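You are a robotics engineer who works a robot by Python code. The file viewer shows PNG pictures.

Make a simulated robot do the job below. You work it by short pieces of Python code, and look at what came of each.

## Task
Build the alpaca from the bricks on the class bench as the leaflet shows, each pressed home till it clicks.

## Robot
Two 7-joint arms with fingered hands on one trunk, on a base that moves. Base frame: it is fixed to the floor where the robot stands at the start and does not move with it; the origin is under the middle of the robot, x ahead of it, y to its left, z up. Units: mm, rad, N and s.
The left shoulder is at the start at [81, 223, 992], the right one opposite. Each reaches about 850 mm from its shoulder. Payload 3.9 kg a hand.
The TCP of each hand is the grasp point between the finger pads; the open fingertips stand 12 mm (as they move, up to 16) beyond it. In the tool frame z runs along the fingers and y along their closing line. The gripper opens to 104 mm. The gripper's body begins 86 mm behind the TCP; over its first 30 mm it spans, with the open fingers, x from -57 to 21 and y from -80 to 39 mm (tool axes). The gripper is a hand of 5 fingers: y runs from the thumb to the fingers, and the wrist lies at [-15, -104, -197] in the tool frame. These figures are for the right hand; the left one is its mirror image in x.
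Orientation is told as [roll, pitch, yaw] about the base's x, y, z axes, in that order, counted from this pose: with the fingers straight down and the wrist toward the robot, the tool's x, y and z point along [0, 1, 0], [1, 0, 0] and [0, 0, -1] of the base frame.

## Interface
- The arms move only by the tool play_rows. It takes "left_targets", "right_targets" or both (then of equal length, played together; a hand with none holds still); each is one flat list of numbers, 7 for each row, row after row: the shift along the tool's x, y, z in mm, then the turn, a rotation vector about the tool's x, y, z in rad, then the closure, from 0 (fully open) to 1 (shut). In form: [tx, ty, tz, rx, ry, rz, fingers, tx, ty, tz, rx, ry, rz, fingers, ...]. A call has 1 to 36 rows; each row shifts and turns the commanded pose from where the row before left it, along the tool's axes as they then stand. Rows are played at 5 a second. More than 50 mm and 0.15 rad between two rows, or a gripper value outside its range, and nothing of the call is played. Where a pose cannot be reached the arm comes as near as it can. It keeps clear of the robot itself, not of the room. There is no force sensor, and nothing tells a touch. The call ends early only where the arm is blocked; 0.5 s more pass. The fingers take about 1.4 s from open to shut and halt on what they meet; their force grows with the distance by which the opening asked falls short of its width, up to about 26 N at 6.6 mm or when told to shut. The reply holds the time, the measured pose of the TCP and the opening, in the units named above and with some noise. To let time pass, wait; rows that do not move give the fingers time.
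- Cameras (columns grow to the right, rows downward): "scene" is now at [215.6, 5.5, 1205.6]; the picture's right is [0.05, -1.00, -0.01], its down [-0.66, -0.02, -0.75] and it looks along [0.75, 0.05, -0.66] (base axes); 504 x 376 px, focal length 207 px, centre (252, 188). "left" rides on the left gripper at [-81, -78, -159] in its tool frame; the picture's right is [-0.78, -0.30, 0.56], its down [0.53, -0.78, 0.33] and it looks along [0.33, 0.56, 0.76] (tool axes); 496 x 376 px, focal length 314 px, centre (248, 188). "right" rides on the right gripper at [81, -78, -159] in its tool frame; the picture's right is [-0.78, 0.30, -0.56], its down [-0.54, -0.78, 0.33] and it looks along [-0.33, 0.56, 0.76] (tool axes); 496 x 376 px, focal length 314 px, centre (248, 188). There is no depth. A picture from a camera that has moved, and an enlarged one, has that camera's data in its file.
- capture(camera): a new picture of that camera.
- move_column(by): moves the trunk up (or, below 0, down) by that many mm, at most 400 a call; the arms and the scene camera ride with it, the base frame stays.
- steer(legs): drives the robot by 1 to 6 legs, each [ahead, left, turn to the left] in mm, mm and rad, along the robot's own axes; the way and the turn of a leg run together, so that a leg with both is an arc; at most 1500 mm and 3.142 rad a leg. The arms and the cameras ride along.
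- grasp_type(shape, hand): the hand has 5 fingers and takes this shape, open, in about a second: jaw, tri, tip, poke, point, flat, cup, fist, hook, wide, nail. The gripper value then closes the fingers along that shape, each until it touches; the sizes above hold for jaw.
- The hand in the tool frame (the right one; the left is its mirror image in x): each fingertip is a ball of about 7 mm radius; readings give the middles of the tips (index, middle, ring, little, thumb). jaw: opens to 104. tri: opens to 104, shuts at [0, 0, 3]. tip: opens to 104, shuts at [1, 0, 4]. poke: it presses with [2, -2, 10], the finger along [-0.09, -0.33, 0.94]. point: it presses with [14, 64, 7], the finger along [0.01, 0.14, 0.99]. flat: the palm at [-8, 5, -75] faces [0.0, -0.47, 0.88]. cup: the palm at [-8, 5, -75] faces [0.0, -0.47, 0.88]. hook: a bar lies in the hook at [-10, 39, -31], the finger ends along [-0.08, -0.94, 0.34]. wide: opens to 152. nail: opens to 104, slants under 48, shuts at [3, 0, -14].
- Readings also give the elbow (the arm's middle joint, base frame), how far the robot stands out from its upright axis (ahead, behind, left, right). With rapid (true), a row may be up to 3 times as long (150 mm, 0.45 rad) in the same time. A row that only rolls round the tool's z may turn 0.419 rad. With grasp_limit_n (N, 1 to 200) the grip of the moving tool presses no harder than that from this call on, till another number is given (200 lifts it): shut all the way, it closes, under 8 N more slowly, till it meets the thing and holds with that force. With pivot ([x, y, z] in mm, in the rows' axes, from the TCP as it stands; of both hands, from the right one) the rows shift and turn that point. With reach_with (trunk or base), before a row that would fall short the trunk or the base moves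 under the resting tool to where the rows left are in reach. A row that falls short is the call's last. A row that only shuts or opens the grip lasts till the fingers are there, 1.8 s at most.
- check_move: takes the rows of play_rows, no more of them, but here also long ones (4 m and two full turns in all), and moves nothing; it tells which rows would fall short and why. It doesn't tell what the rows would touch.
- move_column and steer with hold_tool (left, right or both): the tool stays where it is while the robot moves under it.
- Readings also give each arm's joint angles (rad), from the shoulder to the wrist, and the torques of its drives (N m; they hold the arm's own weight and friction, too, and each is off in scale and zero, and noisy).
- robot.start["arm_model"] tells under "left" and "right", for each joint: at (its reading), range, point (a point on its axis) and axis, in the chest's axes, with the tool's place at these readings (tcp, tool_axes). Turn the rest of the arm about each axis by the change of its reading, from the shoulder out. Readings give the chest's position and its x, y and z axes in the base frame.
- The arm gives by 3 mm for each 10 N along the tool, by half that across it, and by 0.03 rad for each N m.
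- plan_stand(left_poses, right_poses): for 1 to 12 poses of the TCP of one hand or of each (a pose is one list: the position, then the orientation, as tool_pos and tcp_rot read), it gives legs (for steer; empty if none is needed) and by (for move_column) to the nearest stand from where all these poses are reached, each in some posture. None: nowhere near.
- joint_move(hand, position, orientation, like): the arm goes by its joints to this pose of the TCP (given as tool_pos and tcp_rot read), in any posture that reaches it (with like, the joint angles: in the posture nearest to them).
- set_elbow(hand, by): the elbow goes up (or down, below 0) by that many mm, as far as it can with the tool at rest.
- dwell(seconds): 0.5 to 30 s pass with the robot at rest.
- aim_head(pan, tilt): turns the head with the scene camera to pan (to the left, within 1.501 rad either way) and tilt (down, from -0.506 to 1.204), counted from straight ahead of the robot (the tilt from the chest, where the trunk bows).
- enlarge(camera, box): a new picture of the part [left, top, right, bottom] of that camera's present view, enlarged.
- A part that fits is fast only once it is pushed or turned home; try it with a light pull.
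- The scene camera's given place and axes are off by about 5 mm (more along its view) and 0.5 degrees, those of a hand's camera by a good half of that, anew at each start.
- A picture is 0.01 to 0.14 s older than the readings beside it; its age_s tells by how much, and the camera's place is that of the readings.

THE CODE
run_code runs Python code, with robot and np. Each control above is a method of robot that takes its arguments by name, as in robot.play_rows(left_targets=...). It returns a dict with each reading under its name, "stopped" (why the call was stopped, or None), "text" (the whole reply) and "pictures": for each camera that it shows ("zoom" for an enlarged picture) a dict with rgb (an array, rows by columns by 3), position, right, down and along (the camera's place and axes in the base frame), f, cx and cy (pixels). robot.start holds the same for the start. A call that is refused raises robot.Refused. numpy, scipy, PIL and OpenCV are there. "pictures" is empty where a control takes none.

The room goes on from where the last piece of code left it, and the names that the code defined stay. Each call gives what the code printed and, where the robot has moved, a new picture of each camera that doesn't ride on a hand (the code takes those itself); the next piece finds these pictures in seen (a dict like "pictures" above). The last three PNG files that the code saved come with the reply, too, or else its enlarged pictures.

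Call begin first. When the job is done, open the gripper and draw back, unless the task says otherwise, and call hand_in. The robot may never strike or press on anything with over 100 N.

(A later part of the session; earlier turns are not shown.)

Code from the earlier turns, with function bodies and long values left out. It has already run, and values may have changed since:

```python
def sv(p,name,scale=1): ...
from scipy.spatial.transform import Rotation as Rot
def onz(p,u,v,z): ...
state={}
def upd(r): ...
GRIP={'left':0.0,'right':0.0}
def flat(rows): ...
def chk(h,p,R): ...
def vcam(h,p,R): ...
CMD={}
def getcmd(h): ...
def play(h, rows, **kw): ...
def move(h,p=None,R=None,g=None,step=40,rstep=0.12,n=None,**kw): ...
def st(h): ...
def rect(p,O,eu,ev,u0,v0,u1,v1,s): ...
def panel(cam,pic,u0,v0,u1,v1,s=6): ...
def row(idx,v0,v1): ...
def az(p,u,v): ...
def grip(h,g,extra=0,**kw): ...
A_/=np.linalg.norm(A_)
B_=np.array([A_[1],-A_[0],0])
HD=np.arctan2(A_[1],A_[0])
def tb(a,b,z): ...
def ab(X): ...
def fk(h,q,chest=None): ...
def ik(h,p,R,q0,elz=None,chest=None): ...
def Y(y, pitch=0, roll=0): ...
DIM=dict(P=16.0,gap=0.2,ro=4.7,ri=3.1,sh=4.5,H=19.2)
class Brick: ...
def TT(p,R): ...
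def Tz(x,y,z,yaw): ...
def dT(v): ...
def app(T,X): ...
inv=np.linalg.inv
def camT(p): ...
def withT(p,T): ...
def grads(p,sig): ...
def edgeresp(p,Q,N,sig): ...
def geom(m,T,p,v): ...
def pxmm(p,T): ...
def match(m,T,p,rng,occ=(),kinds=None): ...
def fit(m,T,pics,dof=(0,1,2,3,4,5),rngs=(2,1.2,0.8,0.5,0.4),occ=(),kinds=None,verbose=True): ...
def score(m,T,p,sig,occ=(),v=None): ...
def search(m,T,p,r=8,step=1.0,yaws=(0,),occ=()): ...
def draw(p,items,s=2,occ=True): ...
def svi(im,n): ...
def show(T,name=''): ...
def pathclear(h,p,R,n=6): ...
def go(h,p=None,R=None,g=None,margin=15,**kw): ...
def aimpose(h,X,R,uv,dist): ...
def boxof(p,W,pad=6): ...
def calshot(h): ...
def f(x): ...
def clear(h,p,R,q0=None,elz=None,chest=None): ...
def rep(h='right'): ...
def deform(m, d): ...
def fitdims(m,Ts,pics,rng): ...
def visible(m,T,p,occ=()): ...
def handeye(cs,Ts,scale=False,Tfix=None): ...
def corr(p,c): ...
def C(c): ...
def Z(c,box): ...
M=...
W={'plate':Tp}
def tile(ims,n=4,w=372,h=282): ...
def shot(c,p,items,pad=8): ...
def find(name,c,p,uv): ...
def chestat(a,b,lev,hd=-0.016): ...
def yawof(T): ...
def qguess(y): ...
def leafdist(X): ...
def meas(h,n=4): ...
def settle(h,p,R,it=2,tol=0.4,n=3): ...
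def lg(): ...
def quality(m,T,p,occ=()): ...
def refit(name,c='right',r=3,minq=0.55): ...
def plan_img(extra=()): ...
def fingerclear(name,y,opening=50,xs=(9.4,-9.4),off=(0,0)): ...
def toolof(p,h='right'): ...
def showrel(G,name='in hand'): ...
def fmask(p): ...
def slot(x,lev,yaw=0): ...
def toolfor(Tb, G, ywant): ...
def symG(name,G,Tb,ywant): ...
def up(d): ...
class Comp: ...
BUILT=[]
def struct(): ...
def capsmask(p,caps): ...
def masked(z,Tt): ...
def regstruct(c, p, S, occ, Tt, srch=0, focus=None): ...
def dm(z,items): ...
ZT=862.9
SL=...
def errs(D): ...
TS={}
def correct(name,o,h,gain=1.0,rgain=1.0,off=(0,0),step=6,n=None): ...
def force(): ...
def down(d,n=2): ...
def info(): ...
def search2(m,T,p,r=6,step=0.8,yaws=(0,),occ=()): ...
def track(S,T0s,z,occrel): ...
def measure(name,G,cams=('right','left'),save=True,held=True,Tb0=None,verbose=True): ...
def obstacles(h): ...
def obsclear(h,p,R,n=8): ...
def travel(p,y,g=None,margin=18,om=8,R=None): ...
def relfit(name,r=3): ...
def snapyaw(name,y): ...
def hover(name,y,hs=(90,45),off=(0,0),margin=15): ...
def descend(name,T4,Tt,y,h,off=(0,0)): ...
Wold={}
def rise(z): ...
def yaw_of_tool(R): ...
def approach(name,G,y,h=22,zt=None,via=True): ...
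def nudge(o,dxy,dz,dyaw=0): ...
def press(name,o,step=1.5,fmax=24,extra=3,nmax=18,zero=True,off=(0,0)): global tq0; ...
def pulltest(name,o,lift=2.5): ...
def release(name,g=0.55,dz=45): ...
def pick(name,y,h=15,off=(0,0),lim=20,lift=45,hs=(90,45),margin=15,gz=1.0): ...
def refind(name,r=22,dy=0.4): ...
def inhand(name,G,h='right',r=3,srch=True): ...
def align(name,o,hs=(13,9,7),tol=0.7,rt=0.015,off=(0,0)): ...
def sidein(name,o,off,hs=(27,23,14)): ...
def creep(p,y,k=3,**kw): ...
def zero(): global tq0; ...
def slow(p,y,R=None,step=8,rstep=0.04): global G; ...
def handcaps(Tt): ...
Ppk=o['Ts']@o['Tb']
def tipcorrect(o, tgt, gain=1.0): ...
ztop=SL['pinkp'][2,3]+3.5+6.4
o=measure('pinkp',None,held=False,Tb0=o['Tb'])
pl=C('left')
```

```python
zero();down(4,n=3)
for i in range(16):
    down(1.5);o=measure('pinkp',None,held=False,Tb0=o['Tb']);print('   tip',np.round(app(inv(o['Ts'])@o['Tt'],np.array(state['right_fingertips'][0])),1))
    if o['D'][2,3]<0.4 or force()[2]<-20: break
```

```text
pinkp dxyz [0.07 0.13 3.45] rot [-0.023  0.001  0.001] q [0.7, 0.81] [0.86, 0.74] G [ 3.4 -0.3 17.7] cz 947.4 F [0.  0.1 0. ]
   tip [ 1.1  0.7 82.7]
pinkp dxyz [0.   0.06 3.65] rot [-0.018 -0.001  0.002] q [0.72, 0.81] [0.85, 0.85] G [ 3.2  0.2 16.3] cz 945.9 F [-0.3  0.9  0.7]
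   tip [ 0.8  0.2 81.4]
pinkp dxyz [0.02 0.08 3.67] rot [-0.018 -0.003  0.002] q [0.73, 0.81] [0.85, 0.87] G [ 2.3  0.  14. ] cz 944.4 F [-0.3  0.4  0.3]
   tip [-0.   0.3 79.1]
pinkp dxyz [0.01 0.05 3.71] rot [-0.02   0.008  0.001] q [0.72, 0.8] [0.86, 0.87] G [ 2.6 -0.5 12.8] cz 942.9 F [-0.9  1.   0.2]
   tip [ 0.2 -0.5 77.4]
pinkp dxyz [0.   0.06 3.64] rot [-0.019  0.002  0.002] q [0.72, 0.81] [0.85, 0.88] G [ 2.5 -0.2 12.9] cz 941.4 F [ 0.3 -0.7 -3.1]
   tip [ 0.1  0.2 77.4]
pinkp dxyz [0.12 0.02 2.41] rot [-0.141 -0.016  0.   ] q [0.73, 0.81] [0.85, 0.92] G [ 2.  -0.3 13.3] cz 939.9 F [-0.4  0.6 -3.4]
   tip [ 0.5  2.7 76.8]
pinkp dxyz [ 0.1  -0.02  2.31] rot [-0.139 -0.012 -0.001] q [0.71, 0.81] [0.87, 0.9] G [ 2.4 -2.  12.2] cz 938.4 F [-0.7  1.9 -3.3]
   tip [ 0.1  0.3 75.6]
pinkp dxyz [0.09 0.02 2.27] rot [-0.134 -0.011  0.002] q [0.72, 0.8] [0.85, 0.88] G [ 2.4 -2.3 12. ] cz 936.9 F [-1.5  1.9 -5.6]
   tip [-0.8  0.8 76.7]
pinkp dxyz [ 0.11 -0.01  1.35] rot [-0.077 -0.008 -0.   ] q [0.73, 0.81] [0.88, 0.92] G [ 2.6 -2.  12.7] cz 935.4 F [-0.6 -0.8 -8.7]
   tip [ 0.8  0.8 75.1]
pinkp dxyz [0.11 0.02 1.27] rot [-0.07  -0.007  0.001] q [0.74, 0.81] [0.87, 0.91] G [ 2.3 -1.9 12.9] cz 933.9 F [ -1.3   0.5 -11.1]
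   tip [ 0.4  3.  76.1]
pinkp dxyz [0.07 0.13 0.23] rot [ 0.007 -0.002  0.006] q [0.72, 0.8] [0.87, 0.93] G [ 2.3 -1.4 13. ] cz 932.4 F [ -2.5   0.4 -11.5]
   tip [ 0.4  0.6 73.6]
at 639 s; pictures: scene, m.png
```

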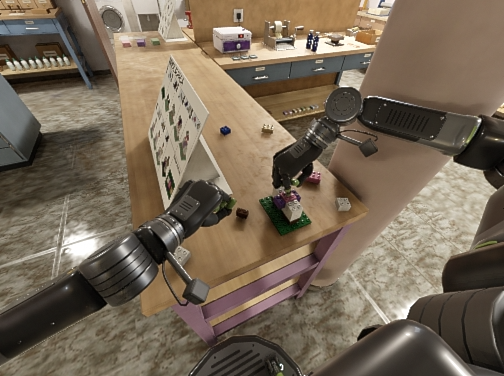

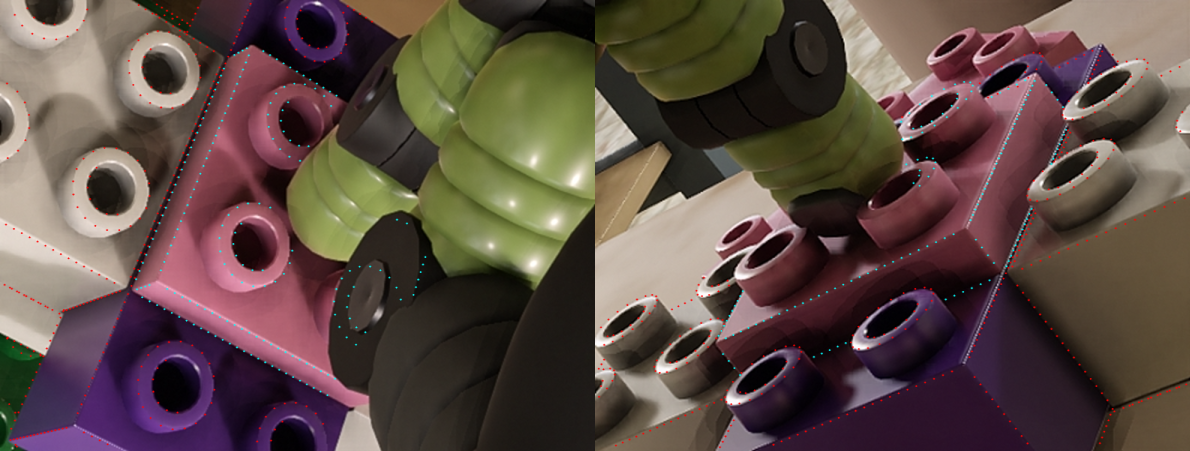

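```python
for d in(2,2): down(d);o=measure('pinkp',None,held=False,Tb0=o['Tb'])
move('right',getcmd('right')[0]+[0,0,55],step=6);upd(robot.dwell(seconds=0.5))
o=measure('pinkp',None,held=False,Tb0=o['Tb'])
```

```text
pinkp dxyz [0.1  0.12 0.23] rot [-0.003 -0.007  0.002] q [0.73, 0.81] [0.88, 0.91] G [ 2.2 -1.2 13.3] cz 930.4 F [ -1.9   0.2 -14.2]
pinkp dxyz [0.06 0.14 0.16] rot [ 0.008 -0.004  0.006] q [0.71, 0.8] [0.84, 0.9] G [ 2.7 -4.  12.5] cz 928.4 F [ -2.2   4.1 -16.4]
pinkp dxyz [0.05 0.15 0.12] rot [ 0.012 -0.002  0.003] q [0.69, 0.81] [0.96, 0.85] G [ 2.6 -1.4 57.8] cz 983.4 F [ 0.7 -0.2  0.3]
at 645 s; pictures: scene, m.png
```

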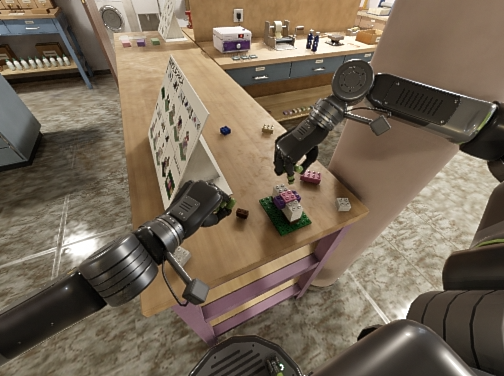

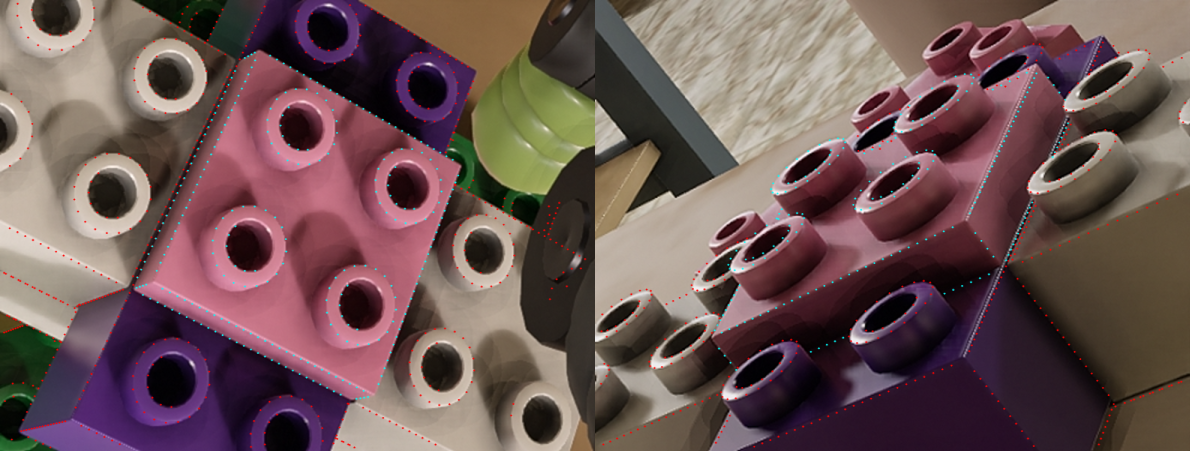

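```python
BUILT.append('pinkp');Wold['pinkp']=W.pop('pinkp');W['plate']=Tz(*TS['right'][:2,3],ZT,HD+yawof(TS['right']));show(W['plate'])
LOBS=getcmd('left');LPARK=tb(90,-130,1060)
def leftpark():
    go('left',LOBS[0]+[0,0,50]-B_*60,step=20,margin=30);go('left',LPARK,step=25,margin=30);rep('left')
def leftback(dz=0):
    go('left',LOBS[0]+[0,0,50+dz]-B_*60,LOBS[1],step=25,margin=30);go('left',LOBS[0]+[0,0,dz],LOBS[1],step=15,margin=30);upd(robot.dwell(seconds=0.5));rep('left')
leftpark()
rise(1010);travel(tb(90,300,1010),0.9);rep();travel(tb(130,160,1000),0.1);rep()
Rd=Y(0,-0.25);go('right',tb(160,100,950),Rd,step=15,rstep=0.06,margin=15);upd(robot.dwell(seconds=0.5));rep()
p=C('right');sv(p,'a.png',2)
```

```text
abz [116.5 376.6 862.9] roll,pitch [0. 0.] yaw 0.001
left tcp [  88.8 -130.2 1059.8] rpy [ 0.1   -0.718 -1.056] err [-1.2 -0.2 -0.2] open 0.2 elb [-284. -452. 1140.] gap leaf/pillar 287 711 q [ 1.46  1.8  -1.35  2.35  2.73 -0.46 -1.22]
right tcp [  90.5  298.8 1011.5] rpy [ 0.002 -0.003  0.902] err [ 0.5 -1.2  1.5] open 0.0 elb [-140.  632. 1165.] gap leaf/pillar 95 103 q [ 2.11  1.33 -1.75  2.33  1.76 -1.04  0.12]
right tcp [131.7 156.8 999.7] rpy [ 0.    -0.002  0.095] err [ 1.7 -3.2 -0.3] open 0.0 elb [  28.  485. 1254.] gap leaf/pillar 34 97 q [ 2.1   0.58 -1.78  2.28  1.23 -1.38  1.67]
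right tcp [161.2  99.3 953.4] rpy [ 0.005 -0.261 -0.005] err [ 1.2 -0.7  3.4] open 0.0 elb [  74.  389. 1229.] gap leaf/pillar 36 172 q [ 2.    0.28 -1.9   2.23  0.85 -1.56  2.06]
at 658 s; pictures: scene, a.png
```

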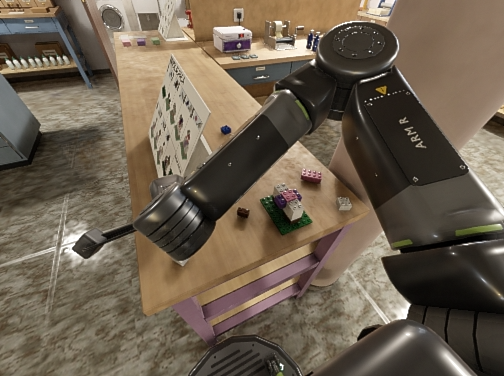

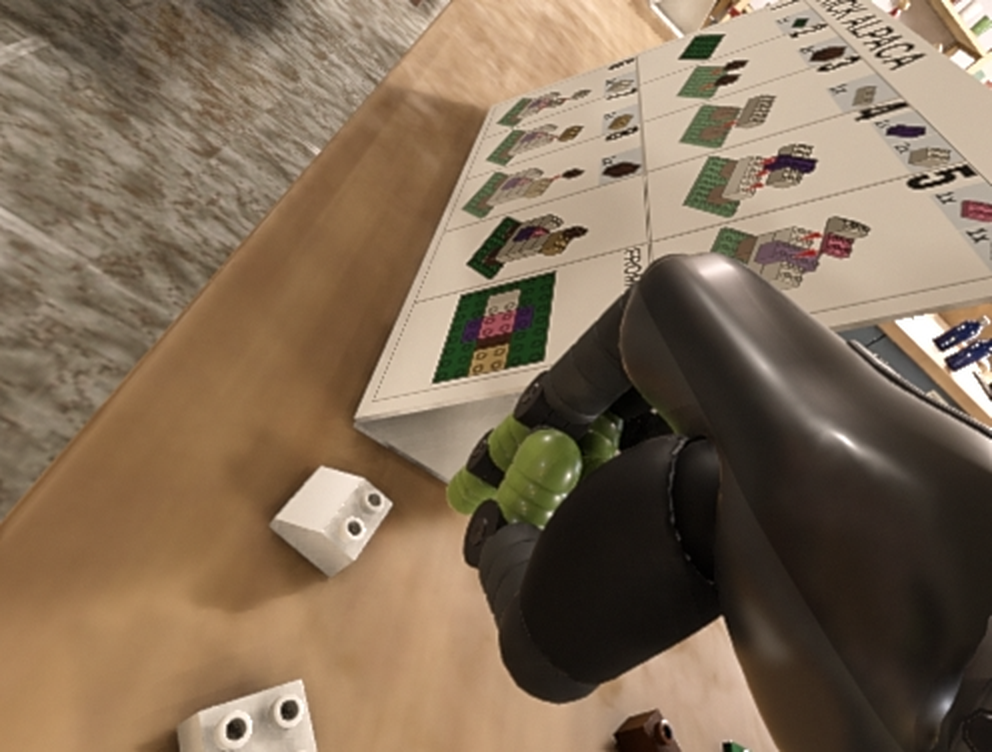

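```python
refind('slope',r=6,dy=0.15);print('leaflet corner',ab(onz(p,177.5,212.5,864)),ab(onz(p,220,239,865)))
T4,Tt,z=relfit('slope')
def tipworld(Tt): return app(Tt,np.array(state['right_fingertips'][0]))
for hh,gn in((22,1),(11,0.8)):
    tgt=app(T4,[7,0,19.2+4.5+hh]);d=tgt-tipworld(Tt);print(np.round(d,1));d[:2]*=gn
    go('right',getcmd('right')[0]+d,step=8,margin=8);upd(robot.dwell(seconds=0.5));rep();T4,Tt,z=relfit('slope')
print('tip in brick',np.round(app(inv(T4),tipworld(Tt)),1))
p=C('right');sv(p,'a.png',2)
```

```text
slope q0.85 abz [186.6  83.5 862.9] roll,pitch [0. 0.] yaw -1.825
leaflet corner [239.3  80.4 864. ] [237.1 129.6 865. ]
slope q0.86 abz [185.6  83.1 864.8] roll,pitch [0. 0.] yaw -1.826
[ 10.6  17.8 -39.8]
right tcp [180.8  92.8 912.2] rpy [ 0.005 -0.261 -0.005] err [ 1.  -0.8  2. ] open 0.0 elb [  84.  378. 1204.] gap leaf/pillar 12 180 q [ 1.9   0.25 -1.99  2.14  0.73 -1.51  2.07]
slope q0.75 abz [184.4  83.3 863.7] roll,pitch [0. 0.] yaw -1.825
[ -0.4   0.2 -10.9]
right tcp [181.3  92.6 903.3] rpy [ 0.005 -0.261 -0.005] err [ 1.7 -0.7  4. ] open 0.0 elb [  85.  379. 1196.] gap leaf/pillar 9 182 q [ 1.88  0.24 -2.    2.14  0.71 -1.5   2.08]
slope q0.69 abz [184.6  82.5 863.5] roll,pitch [0. 0.] yaw -1.822
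tip in brick [ 7.6  0.7 35.6]
at 662 s; pictures: scene, f.png, a.png
```

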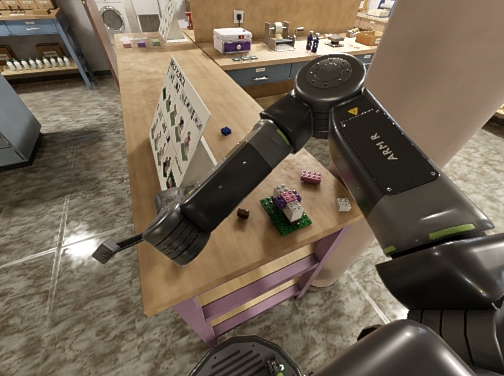

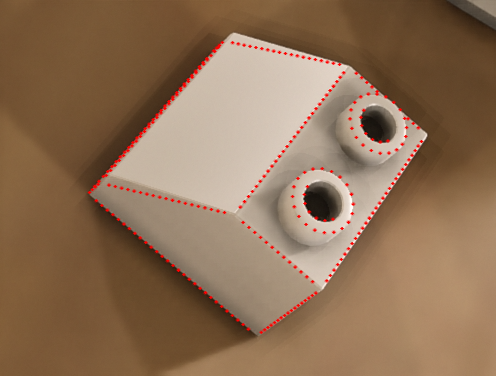

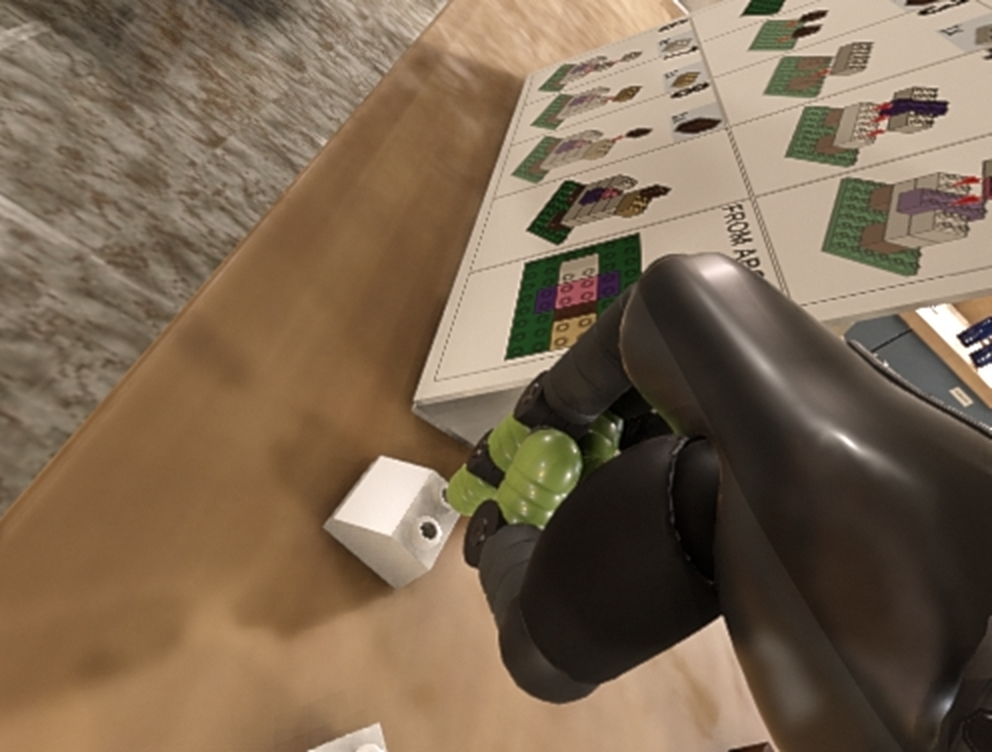

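```python
DIM['lip']=4.8;M['slope'].build()
zero();down(6,n=3)
for i in range(8):
    down(1.0);F=force();print(round(getcmd('right')[0][2],1),F)
    if F[2]<-1.6: break
p0=getcmd('right')[0];move('right',p0-A_*25+B_*8,step=3);upd(robot.dwell(seconds=0.5));print(force())
W['slope']=TT(-A_*25+B_*8,np.eye(3))@W['slope'];refind('slope',r=10,dy=0.3)
```

```text
892.3 [-0.2 -0.4 -0.3]
891.3 [-0.1  0.   0.1]
890.3 [-0.8  0.5  0.7]
889.3 [-0.7  0.3  0.1]
888.3 [-0.5  0.1 -0.2]
887.3 [-0.3  0.7 -1. ]
886.3 [-0.2  0.9 -1.9]
[-2.6  1.9 -1.8]
slope q0.74 abz [159.1  88.8 862.9] roll,pitch [0. 0.] yaw -1.796
at 675 s; pictures: scene, f.png
```

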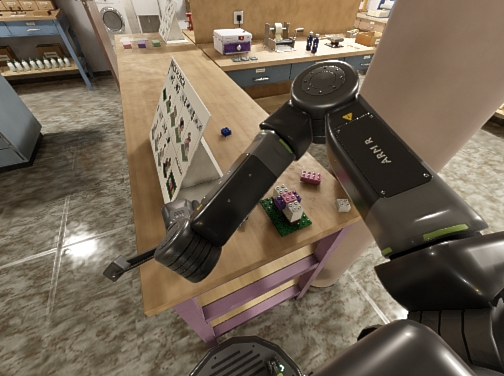

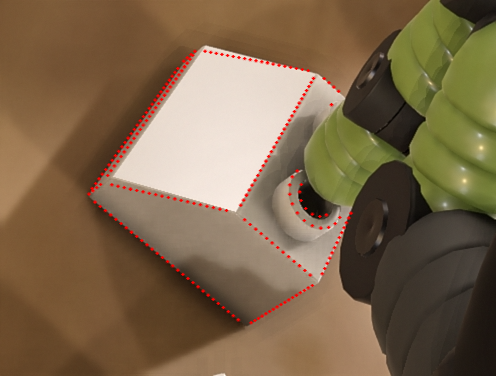

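```python
for k in range(2):
    p0=getcmd('right')[0];move('right',p0-A_*6+B_*32,step=4);upd(robot.dwell(seconds=0.5));print(force())
    W['slope']=TT(-A_*6+B_*32,np.eye(3))@W['slope'];refind('slope',r=10,dy=0.3)
move('right',getcmd('right')[0]+[0,0,12],step=4);move('right',getcmd('right')[0]+[0,0,70]-A_*25,step=12)
upd(robot.grasp_type(shape='tri',hand='right'));GRIP['right']=0;CMD.pop('right',None);grip('right',0.55);rep()
y=snapyaw('slope',-0.25);print(y,fingerclear('slope',y,46),[np.round(clear('right',W['slope'][:3,3]+[0,0,hh],Y(y))[:3]) for hh in(13,45,80)])
```

```text
[-1.1  0.2 -1. ]
slope q0.26 abz [162.1 124.7 862.9] roll,pitch [0. 0.] yaw -1.942
[-1.6 -0.6 -2. ]
slope q0.04 abz [155.6 160.5 862.9] roll,pitch [0. 0.] yaw -1.736
right tcp [118.7 165.3 972.4] rpy [ 0.005 -0.261 -0.005] err [0.  0.  0.1] open 46.7 elb [  44.  451. 1255.] gap leaf/pillar 59 119 q [ 2.11  0.48 -1.93  2.49  0.88 -1.57  2.1 ]
-0.165609326703275 [(np.float64(45.0), 'w1'), (np.float64(69.2), 'ear')] [array([ 26., 126.,   0.]), array([ 17., 122.,   0.]), array([ 13., 119.,   0.])]
at 686 s; pictures: scene, f.png
```

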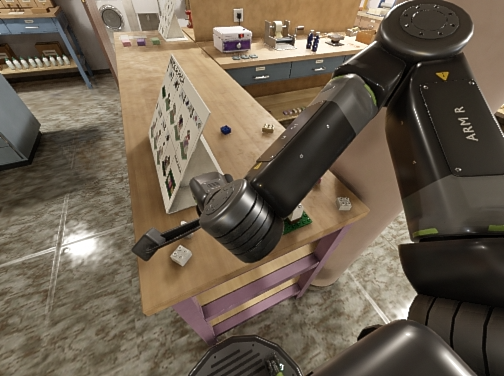

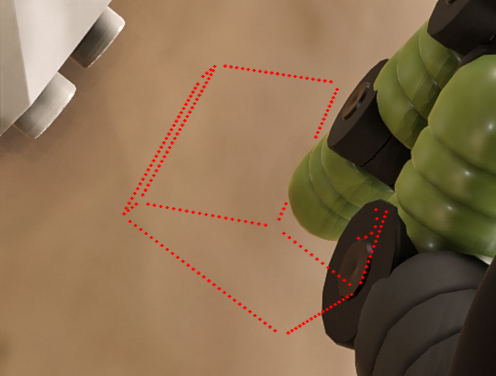

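```python
go('right',tb(130,135,965),Y(0,-0.1),step=12,rstep=0.06);upd(robot.dwell(seconds=0.5));rep()
p=C('right');sv(p,'a.png',2)
```

```text
right tcp [130.1 136.1 965.4] rpy [-0.004 -0.097  0.002] err [0.1 1.1 0.4] open 46.3 elb [  50.  435. 1246.] gap leaf/pillar 43 132 q [ 2.08  0.43 -1.86  2.31  1.07 -1.47  1.95]
at 688 s; pictures: scene, a.png
```

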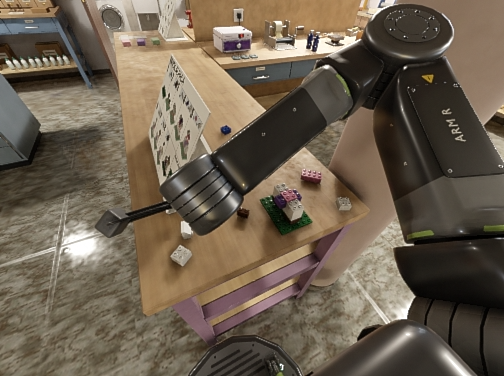

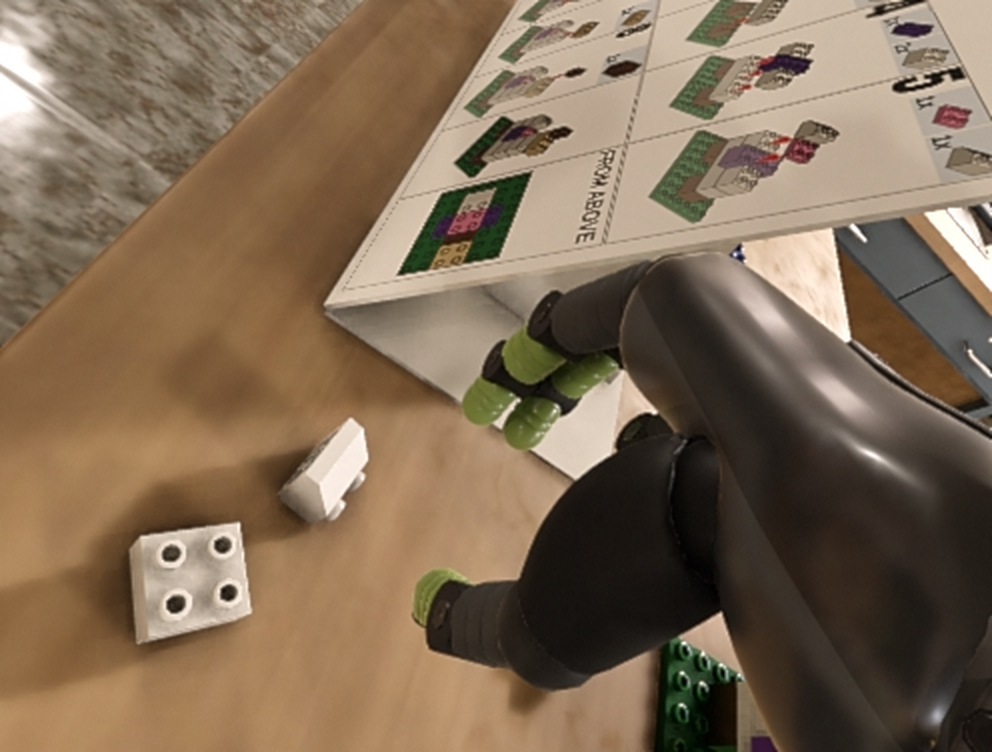

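```python
m=M['slope'];z=Z('right',[125,195,200,275]);masked(z,toolof(z))
X=onz(p,166,235,ZT+31.6);print(ab(X));best=[]
for yw in np.arange(-2.2,-1.4,0.1):
    T=Tz(X[0],X[1],ZT+15.8,HD+yw)@TT([0,0,0],Rot.from_euler('y',np.pi/2).as_matrix())
    T=search2(m,T,z,r=9,step=1.0);T=fit(m,T,[z],verbose=False);best.append((quality(m,T,z),T))
q,Ts_=max(best,key=lambda b:b[0]);print(q,ab(Ts_[:3,3]),np.round([[v@A_,v@B_,v[2]] for v in Ts_[:3,:3].T],2));svi(draw(z,[(m,Ts_)],1),'a.png')
```

```text
[152.  109.  894.5]
0.7611940298507462 [160.3 102.9 881. ] [[-0.04  0.   -1.  ]
 [ 0.98  0.21 -0.04]
 [-0.21  0.98  0.01]]
at 688 s; pictures: a.png
```

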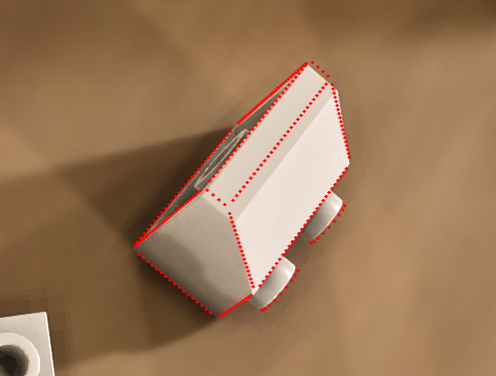

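```python
DIM['lip']=6.4;M['slope'].build();Ts_=fit(m,Ts_,[z]);print(ab(Ts_[:3,3]))
upd(robot.grasp_type(shape='poke',hand='right'));GRIP['right']=0;CMD.pop('right',None)
n=Ts_[:3,2].copy();n[2]=0;n/=np.linalg.norm(n);B0=Ts_[:3,3].copy();B0[2]=ZT
go('right',None,Y(0,-0.25),rstep=0.05);upd(robot.dwell(seconds=0.5))
def tipto(X,step=8):
    Tt=toolof(C('right'));d=X-tipworld(Tt);go('right',getcmd('right')[0]+d,step=step,margin=10);upd(robot.dwell(seconds=0.5))
tipto(B0+n*27+[0,0,55]);tipto(B0+n*27+[0,0,30],5)
p=C('right');z=masked(shot('right',p,[(m,Ts_)],pad=25),toolof(p));T=fit(m,search2(m,Ts_,z,r=3),[z]);tp=tipworld(toolof(z));print('tip in brick',np.round(app(inv(T),tp),1));i1=draw(z,[(m,T)],1)
svi(i1,'a.png')
```

```text
fit n 246 / 267 med err mm 0.076
[160.5 103.  880. ]
fit n 243 / 264 med err mm 0.135
tip in brick [-14.2   1.6  25.7]
at 695 s; pictures: scene, a.png
```

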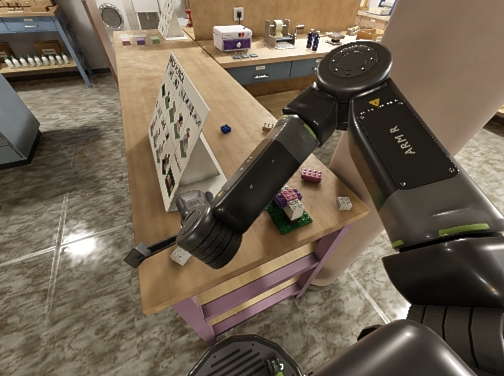

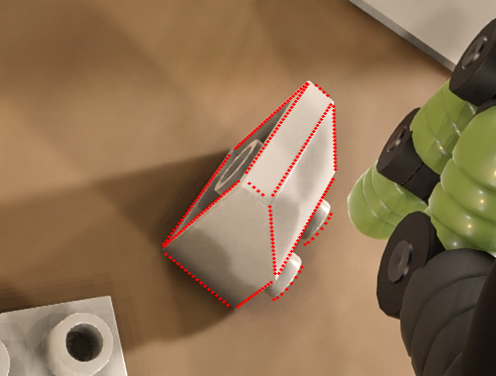

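```python
ims=[]
for d,dz in((18,0),(8,0),(8,0.5),(5,3)):
    move('right',getcmd('right')[0]-n*d+[0,0,dz],step=2.5);upd(robot.dwell(seconds=0.5));ims.append(Z('right',[140,190,290,310])['rgb'])
move('right',getcmd('right')[0]+[0,0,40],step=6);upd(robot.dwell(seconds=0.5));ims.append(Z('right',[100,160,290,310])['rgb'])
svi(tile(ims,3),'a.png')
```

```text
at 705 s; pictures: scene, a.png
```

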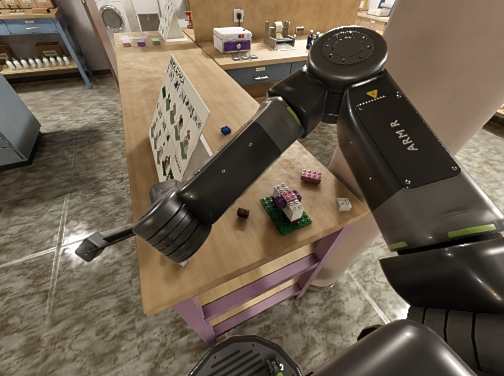

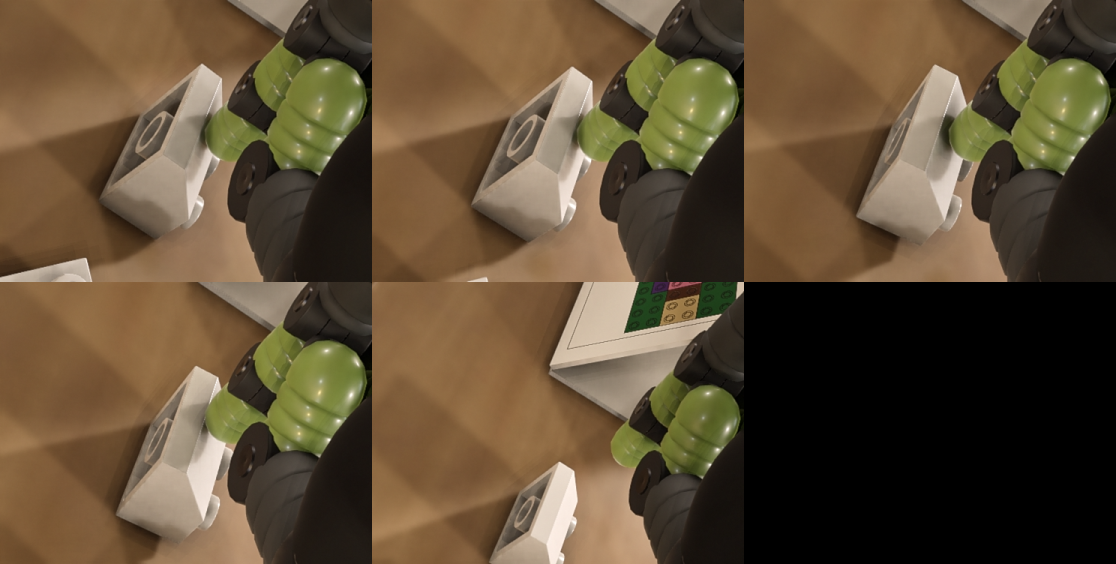

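```python
def fitlying(T0,r=12,dy=0.35):
    p=C('right');z=masked(shot('right',p,[(m,T0)],pad=14+r),toolof(p));best=[]
    for yw in np.arange(-dy,dy+.01,0.1):
        T=TT(T0[:3,3],Rot.from_euler('z',yw).as_matrix()@T0[:3,:3]);T=search2(m,T,z,r=r,step=1.0);T=fit(m,T,[z],verbose=False);best.append((quality(m,T,z),T))
    q,T=max(best,key=lambda b:b[0]);print(round(q,2),ab(T[:3,3]),np.round([[v@A_,v@B_,v[2]] for v in T[:3,:3].T],2).tolist());svi(draw(z,[(m,T)],1),'a.png');return T,toolof(z),q
Ts_,Tt,q=fitlying(TT(-n*22,np.eye(3))@Ts_)
assert q>0.6
n=Ts_[:3,2].copy();n[2]=0;n/=np.linalg.norm(n)
d=app(Ts_,[-15.8-14,0,3.0])-tipworld(Tt);go('right',getcmd('right')[0]+d,step=6,margin=10);upd(robot.dwell(seconds=0.5))
Ts_,Tt,q=fitlying(Ts_,r=3,dy=0);print('tip in brick',np.round(app(inv(Ts_),tipworld(Tt)),1))
```

```text
0.93 [160.7  84.6 879.2] [[-0.0, -0.0, -1.0], [1.0, 0.06, -0.0], [-0.06, 1.0, -0.0]]
0.75 [162.5  84.9 881.2] [[-0.05, -0.02, -1.0], [0.99, 0.11, -0.05], [-0.11, 0.99, -0.01]]
tip in brick [-28.4  -1.7   5. ]
at 707 s; pictures: scene, a.png
```

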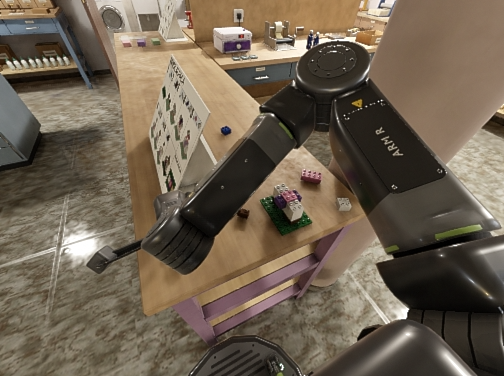

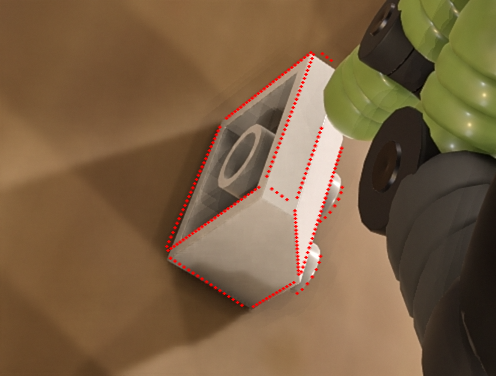

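```python
move('right',getcmd('right')[0]-n*0.8,n=1);zero();down(4,n=3)
for i in range(8):
    down(1.0);F=force();print(round(getcmd('right')[0][2],1),F)
    if F[2]<-1.5: break
p0=getcmd('right')[0].copy();ims=[Z('right',[150,190,300,310])['rgb']]
for th0,th1 in((0,15),(15,30),(30,45)):
    rows=[];pc,Rc=getcmd('right');prev=pc
    for th in np.radians(np.linspace(th0,th1,5)[1:]):
        L=31.6;pt=p0-n*(L*np.sin(th)+3.2*(1-np.cos(th)))+np.array([0,0,L*(np.cos(th)-1)+3.2*np.sin(th)]);rows.append([*(Rc.T@(pt-prev)),0,0,0,0]);prev=pt
    play('right',rows);upd(robot.dwell(seconds=0.5));print(th1,force());ims.append(Z('right',[150,190,300,310])['rgb'])
svi(tile(ims,4),'a.png')
```

```text
906.8 [-0.9  0.8  1.3]
905.8 [-0.  -0.7  0.1]
904.8 [-0.3 -0.2  0.1]
903.8 [-0.7  0.1  0.7]
902.8 [-1.2  0.1  0.7]
901.8 [-0.8  0.2  0.6]
900.8 [ 0.4  0.4 -2.6]
15 [-0.6  0.1 -2.8]
30 [ 0.4  1.5 -2.4]
45 [ 1.   1.8 -3.4]
at 724 s; pictures: scene, a.png
```

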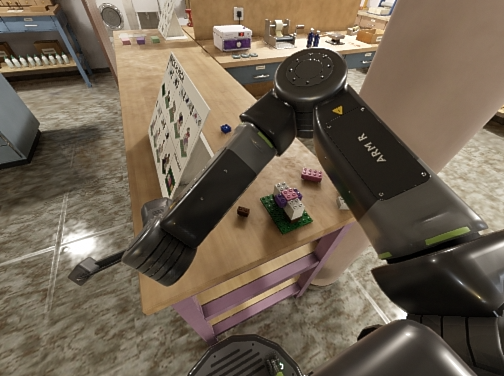

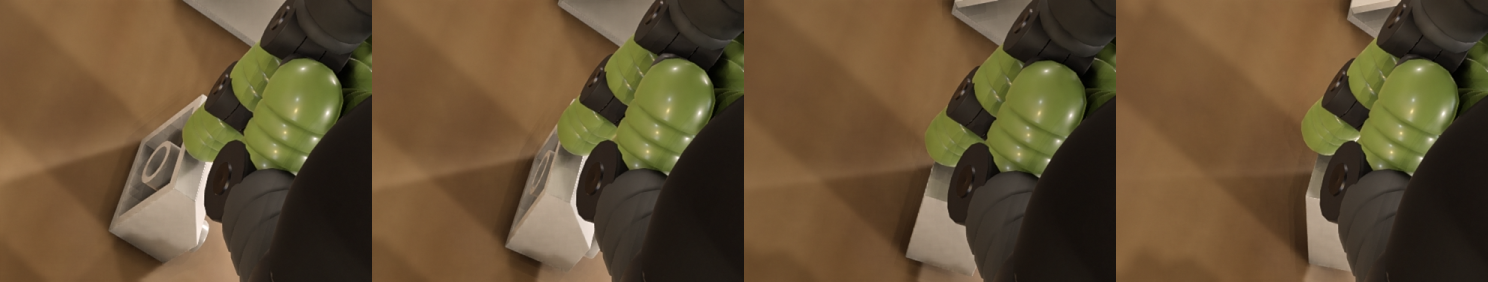

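```python
rows=[];pc,Rc=getcmd('right');prev=pc
for th in np.radians(np.linspace(45,56,5)[1:]):
    L=31.6;pt=p0-n*(L*np.sin(th)+3.2*(1-np.cos(th)))+np.array([0,0,L*(np.cos(th)-1)+3.2*np.sin(th)+1.0]);rows.append([*(Rc.T@(pt-prev)),0,0,0,0]);prev=pt
play('right',rows);print(force())
move('right',getcmd('right')[0]+[0,0,10],step=2);move('right',getcmd('right')[0]+[0,0,55]+B_*15-A_*10,step=10);upd(robot.dwell(seconds=0.5));rep()
p=C('right');sv(p,'a.png',2)
```

```text
[ 0.8  0.2 -0.4]
right tcp [154.3  77.7 956.1] rpy [ 0.005 -0.248 -0.001] err [ 1.5 -1.4  0.6] open 0.0 elb [  80.  367. 1231.] gap leaf/pillar 54 193 q [ 2.02  0.21 -1.88  2.2   0.91 -1.57  2.08]
at 728 s; pictures: scene, a.png
```

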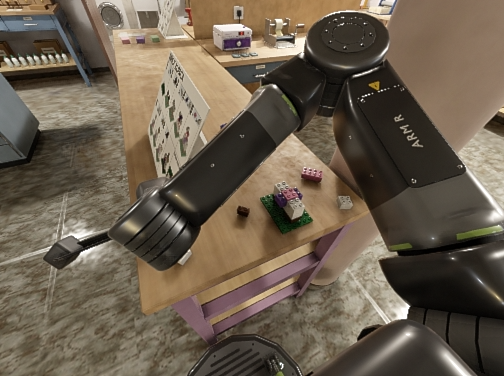

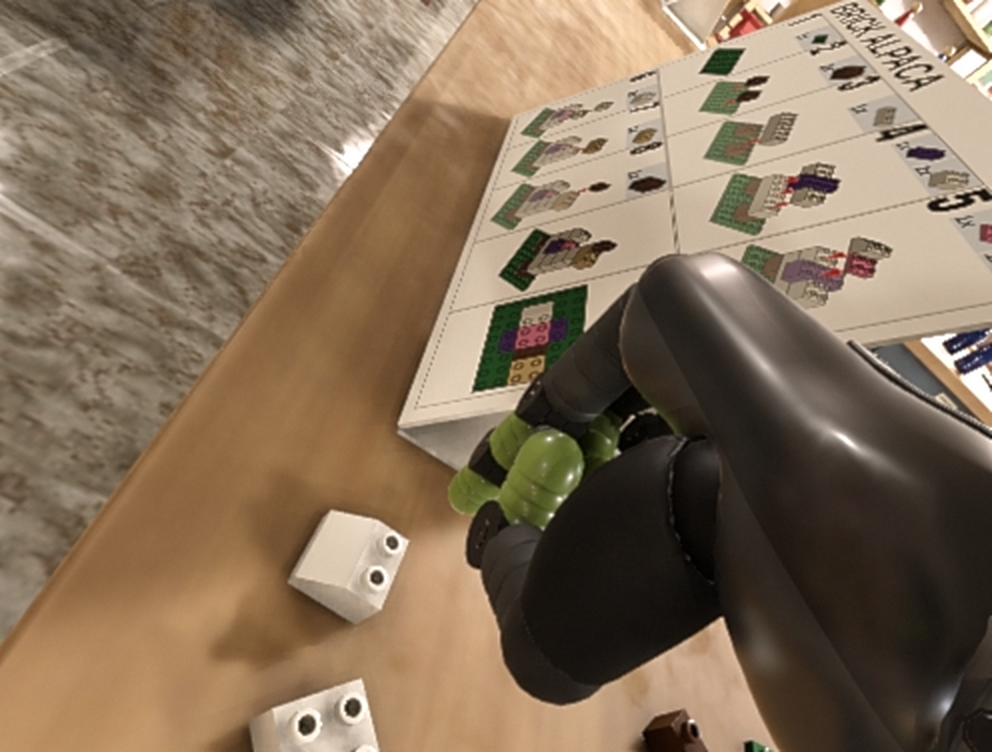

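```python
X=onz(p,193,280,ZT+23.7);W['slope']=Tz(X[0],X[1],ZT,HD-1.75)@Tz(-8,0,0,0);refind('slope',r=6,dy=0.3)
upd(robot.grasp_type(shape='tri',hand='right'));GRIP['right']=0;CMD.pop('right',None);grip('right',0.56);print(state['right_opening'])
y=snapyaw('slope',-0.2);print(y,fingerclear('slope',y,45,off=(-3.5,0)),[np.round(clear('right',W['slope'][:3,3]+[0,0,hh],Y(y))[:3]) for hh in(13,45,80)])
print(chk('right',W['slope'][:3,3]+[0,0,13],Y(y)))
```

```text
slope q0.97 abz [163.3  75.7 862.9] roll,pitch [0. 0.] yaw -1.679
44.6
-0.10807300014837296 [(np.float64(6.9), 'w1'), (np.float64(151.3), 'ear')] [array([  8., 196.,   0.]), array([ 17., 191.,   0.]), array([ 30., 187.,   0.])]
every row is in reach
right fingertips at the last pose, as now bent (base frame): [[495.0, 187.0, 871.0], [506.0, 173.0, 871.0], [485.0, 139.0, 930.0], [491.0, 129.0, 937.0], [452.0, 146.0, 872.0]]
at 731 s; pictures: scene, f.png
```

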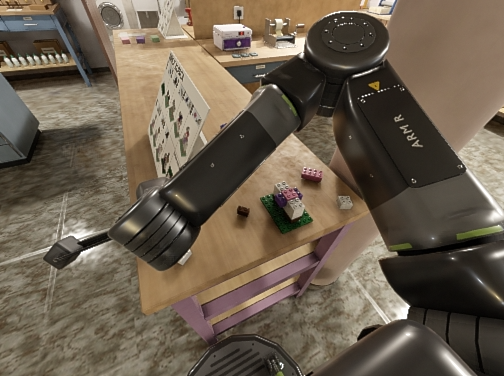

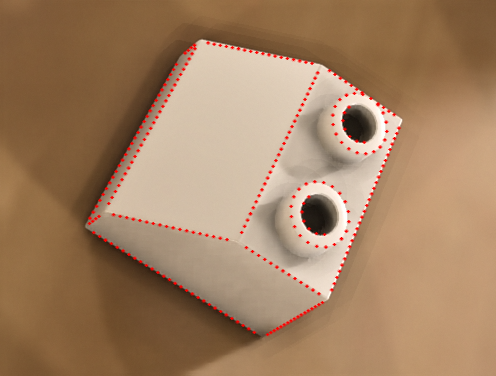

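```python
grip('right',0.58)
G=pick('slope',-0.108,h=13,off=(-2.8,0),hs=(60,40),margin=6,lim=18,lift=35);rep()
```

```text
slope q0.92 abz [165.   76.4 864.3] roll,pitch [0. 0.] yaw -1.679
slope q0.91 abz [164.1  76.3 862.9] roll,pitch [0. 0.] yaw -1.678
slope q0.90 abz [163.5  75.7 863.3] roll,pitch [0. 0.] yaw -1.677
before grip xyz(tool) [ 2.61 -0.38 13.41] tilt [0.    0.006] yaw 3.14
opening 25.5
q0.91 xyz(tool) [ 2.02 -1.27 14.68] tilt [-0.015 -0.01 ] yaw -3.136
q0.91 xyz(tool) [ 2.17 -1.29 14.66] tilt [-0.013 -0.016] yaw 3.137
opening 25.3
right tcp [164.4  76.  911.8] rpy [-0.006  0.001 -0.106] err [-0.3 -0.6 -1.4] open 25.3 elb [  86.  366. 1204.] gap leaf/pillar 18 193 q [ 1.9   0.21 -1.87  2.    1.08 -1.47  1.97]
at 742 s; pictures: scene, h.png
```

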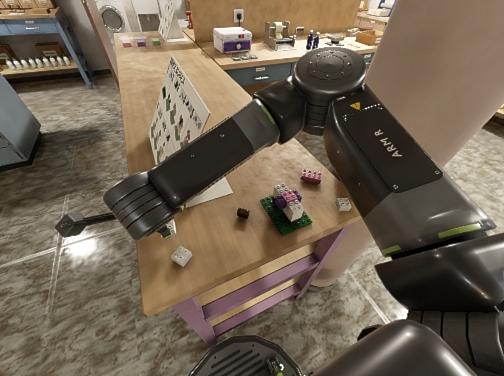

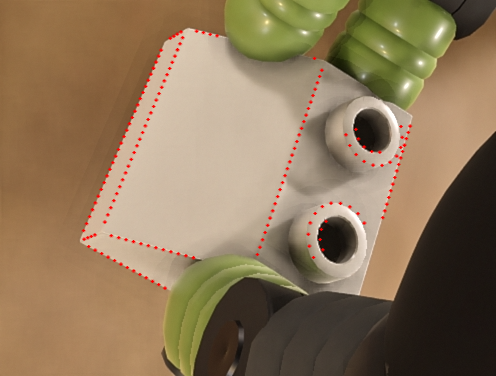

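```python
go('right',tb(125,90,985),step=12,margin=10);travel(tb(110,180,1005),0.2);travel(tb(85,300,1005),0.9);travel(tb(85,374,1005),1.5);rep()
leftback(10)
o=approach('slope',G,1.57,h=25,zt=1005,via=False)
```

```text
right tcp [  81.8  373.  1003.5] rpy [0.001 0.006 1.496] err [-3.2 -1.  -1.5] open 21.3 elb [-160.  636. 1147.] gap leaf/pillar 146 71 q [ 1.88  1.41 -1.59  2.04  2.19 -1.32 -0.88]
left tcp [127.9 207.9 976.5] rpy [ 0.1   -0.716 -1.056] err [ 2.1 -0.3 -0.4] open 0.2 elb [  17. -257.  953.] gap leaf/pillar 64 372 q [ 1.01  0.46 -1.21  2.27  0.26 -0.86  0.75]
right tcp [ 85.3 374.4 965. ] rpy [ 0.016 -0.014  1.576] err [-1.6 -1.2 -1.5] open 21.4 elb [-153.  638. 1143.] gap leaf/pillar 159 62 q [ 1.82  1.4  -1.64  2.01  2.2  -1.29 -1.02]
slope dxyz [ 2.04  3.86 18.22] rot [ 0.01  -0.031 -0.034] q [0.73, 0.82] [0.41, 0.21] G [-0.8  1.1 20. ] cz 966.5 F [ 3.2 -7.6 -4.9]
Traceback (most recent call last):
  File "code110", line 4, in <module>
    o=approach('slope',G,1.57,h=25,zt=1005,via=False)
  File "code57", line 8, in approach
    return measure(name,G)
  File "code55", line 48, in measure
    if min(qb)<0.5: raise Exception('poor brick fit')
                    ^^^^^^^^^^^^^^^^^^^^^^^^^^^^^^^^^
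Exception: poor brick fit
at 760 s; pictures: scene, m.png
```

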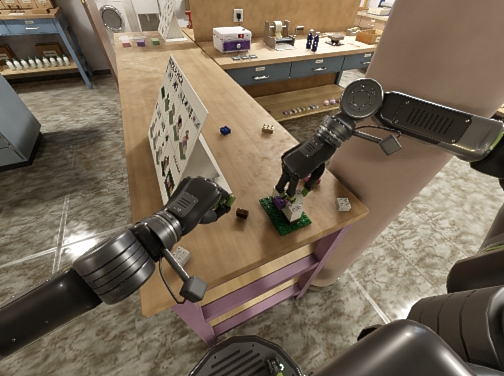

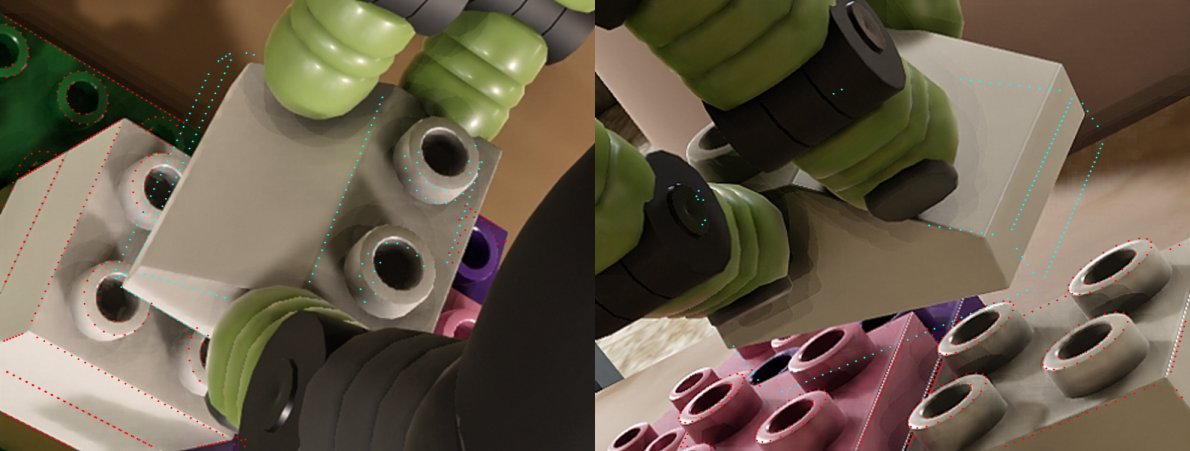

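```python
m=M['slope'];p=C('right');Tt=toolof(p);z=masked(shot('right',p,[(m,Tt@G)],pad=12),Tt);best=[]
for a in(-0.1,-0.2,-0.3,-0.4):
  for yw in(-0.1,0,0.1):
    T=Tt@G@TT([8,0,10],np.eye(3))@TT([0,0,0],Rot.from_euler('yz',[a,yw]).as_matrix())@TT([-8,0,-10],np.eye(3));T=search2(m,T,z,r=5,step=0.8);T=fit(m,T,[z],rngs=(1.5,1,0.7,0.5,0.35),verbose=False);best.append((quality(m,T,z),T))
q,T=max(best,key=lambda b:b[0]);G=inv(Tt)@T;print(q);showrel(G);print(state['right_fingertips'])
o=measure('slope',G);upd(robot.dwell(seconds=3));o=measure('slope',o['G']);print(state['right_opening'])
```

```text
0.8165680473372781
in hand xyz(tool) [-2.29 -1.01 15.94] tilt [-0.079 -0.228] yaw 3.029
[[9.3, 14.6, 3.6], [-9.9, 20.4, 3.7], [-24.9, -4.4, -66.4], [-36.6, -6.1, -70.9], [0.7, -19.8, 2.6]]
slope dxyz [ 3.45  1.6  23.01] rot [-0.089 -0.206 -0.116] q [0.73, 0.82] [0.75, 0.72] G [-2.1 -1.1 15.2] cz 966.5 F [ 3.2 -7.6 -4.9]
slope dxyz [ 3.6   1.51 23.01] rot [-0.089 -0.204 -0.11 ] q [0.74, 0.82] [0.76, 0.87] G [-2.2 -1.2 15.2] cz 966.5 F [ 3.3 -7.5 -5.7]
21.3
at 763 s; pictures: scene, m.png
```

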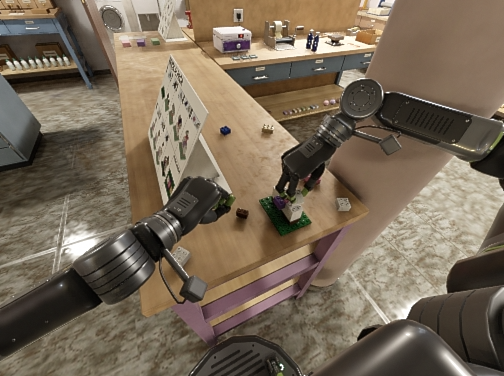

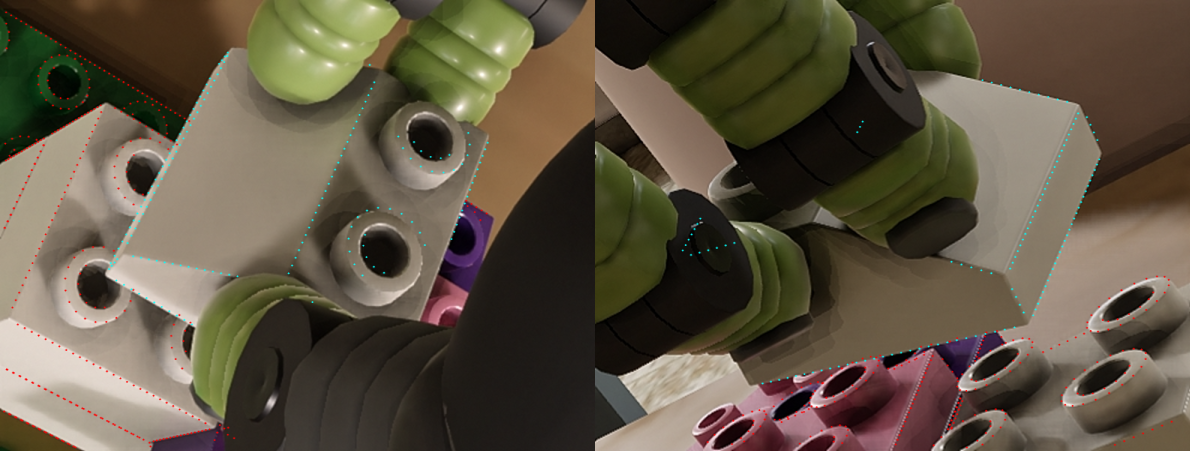

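```python
def correct(name,o,h,gain=1.0,rgain=1.0,off=(0,0),step=6,n=None):
    Tdes=TT([off[0],off[1],h],np.eye(3))@SL[name];Tb=o['Tb'];Ts=o['Ts']
    dp=(Tdes[:3,3]-Tb[:3,3])*[gain,gain,1];dr=Rot.from_matrix(Tdes[:3,:3]@Tb[:3,:3].T).as_rotvec()*rgain
    Tn=TT(Tb[:3,3]+dp,Rot.from_rotvec(dr).as_matrix()@Tb[:3,:3])
    Dw=Ts@Tn@inv(Tb)@inv(Ts);Tc=Dw@TT(*getcmd('right'))
    assert np.linalg.norm(Tc[:3,3]-getcmd('right')[0])<45 and np.linalg.norm(dr)<0.25
    if np.linalg.norm(dr)>0.04:
        c=pathclear('right',Tc[:3,3],Tc[:3,:3],2);assert c[0]>15 and c[1]>15,c
    move('right',Tc[:3,3],Tc[:3,:3],step=step,rstep=0.03,n=n);upd(robot.dwell(seconds=0.5))
for rg in(0.5,0.9):
    correct('slope',o,22,gain=0.7,rgain=rg,off=(-2,0));o=measure('slope',o['G']);rep()
```

```text
slope dxyz [ 0.05  0.45 22.15] rot [-0.038 -0.099 -0.04 ] q [0.75, 0.82] [0.75, 0.65] G [-2.7 -1.2 15.2] cz 965.5 F [ 1.6 -7.1 -3.1]
right tcp [ 82.6 377.4 965.9] rpy [ 0.112 -0.062  1.623] err [-2.   0.   0.4] open 22.0 elb [-142.  633. 1141.] gap leaf/pillar 161 49 q [ 1.78  1.35 -1.66  1.92  2.29 -1.36 -1.09]
slope dxyz [-1.53  0.09 22.18] rot [-0.007  0.004  0.005] q [0.77, 0.82] [0.8, 0.71] G [-2.7 -1.2 15.1] cz 965.4 F [ 0.3 -6.6 -2.1]
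right tcp [ 85.2 377.8 965.6] rpy [ 0.206 -0.098  1.657] err [ 0.5 -0.4  0.2] open 22.0 elb [-122.  630. 1137.] gap leaf/pillar 157 39 q [ 1.76  1.3  -1.66  1.82  2.36 -1.44 -1.12]
at 766 s; pictures: scene, m.png
```

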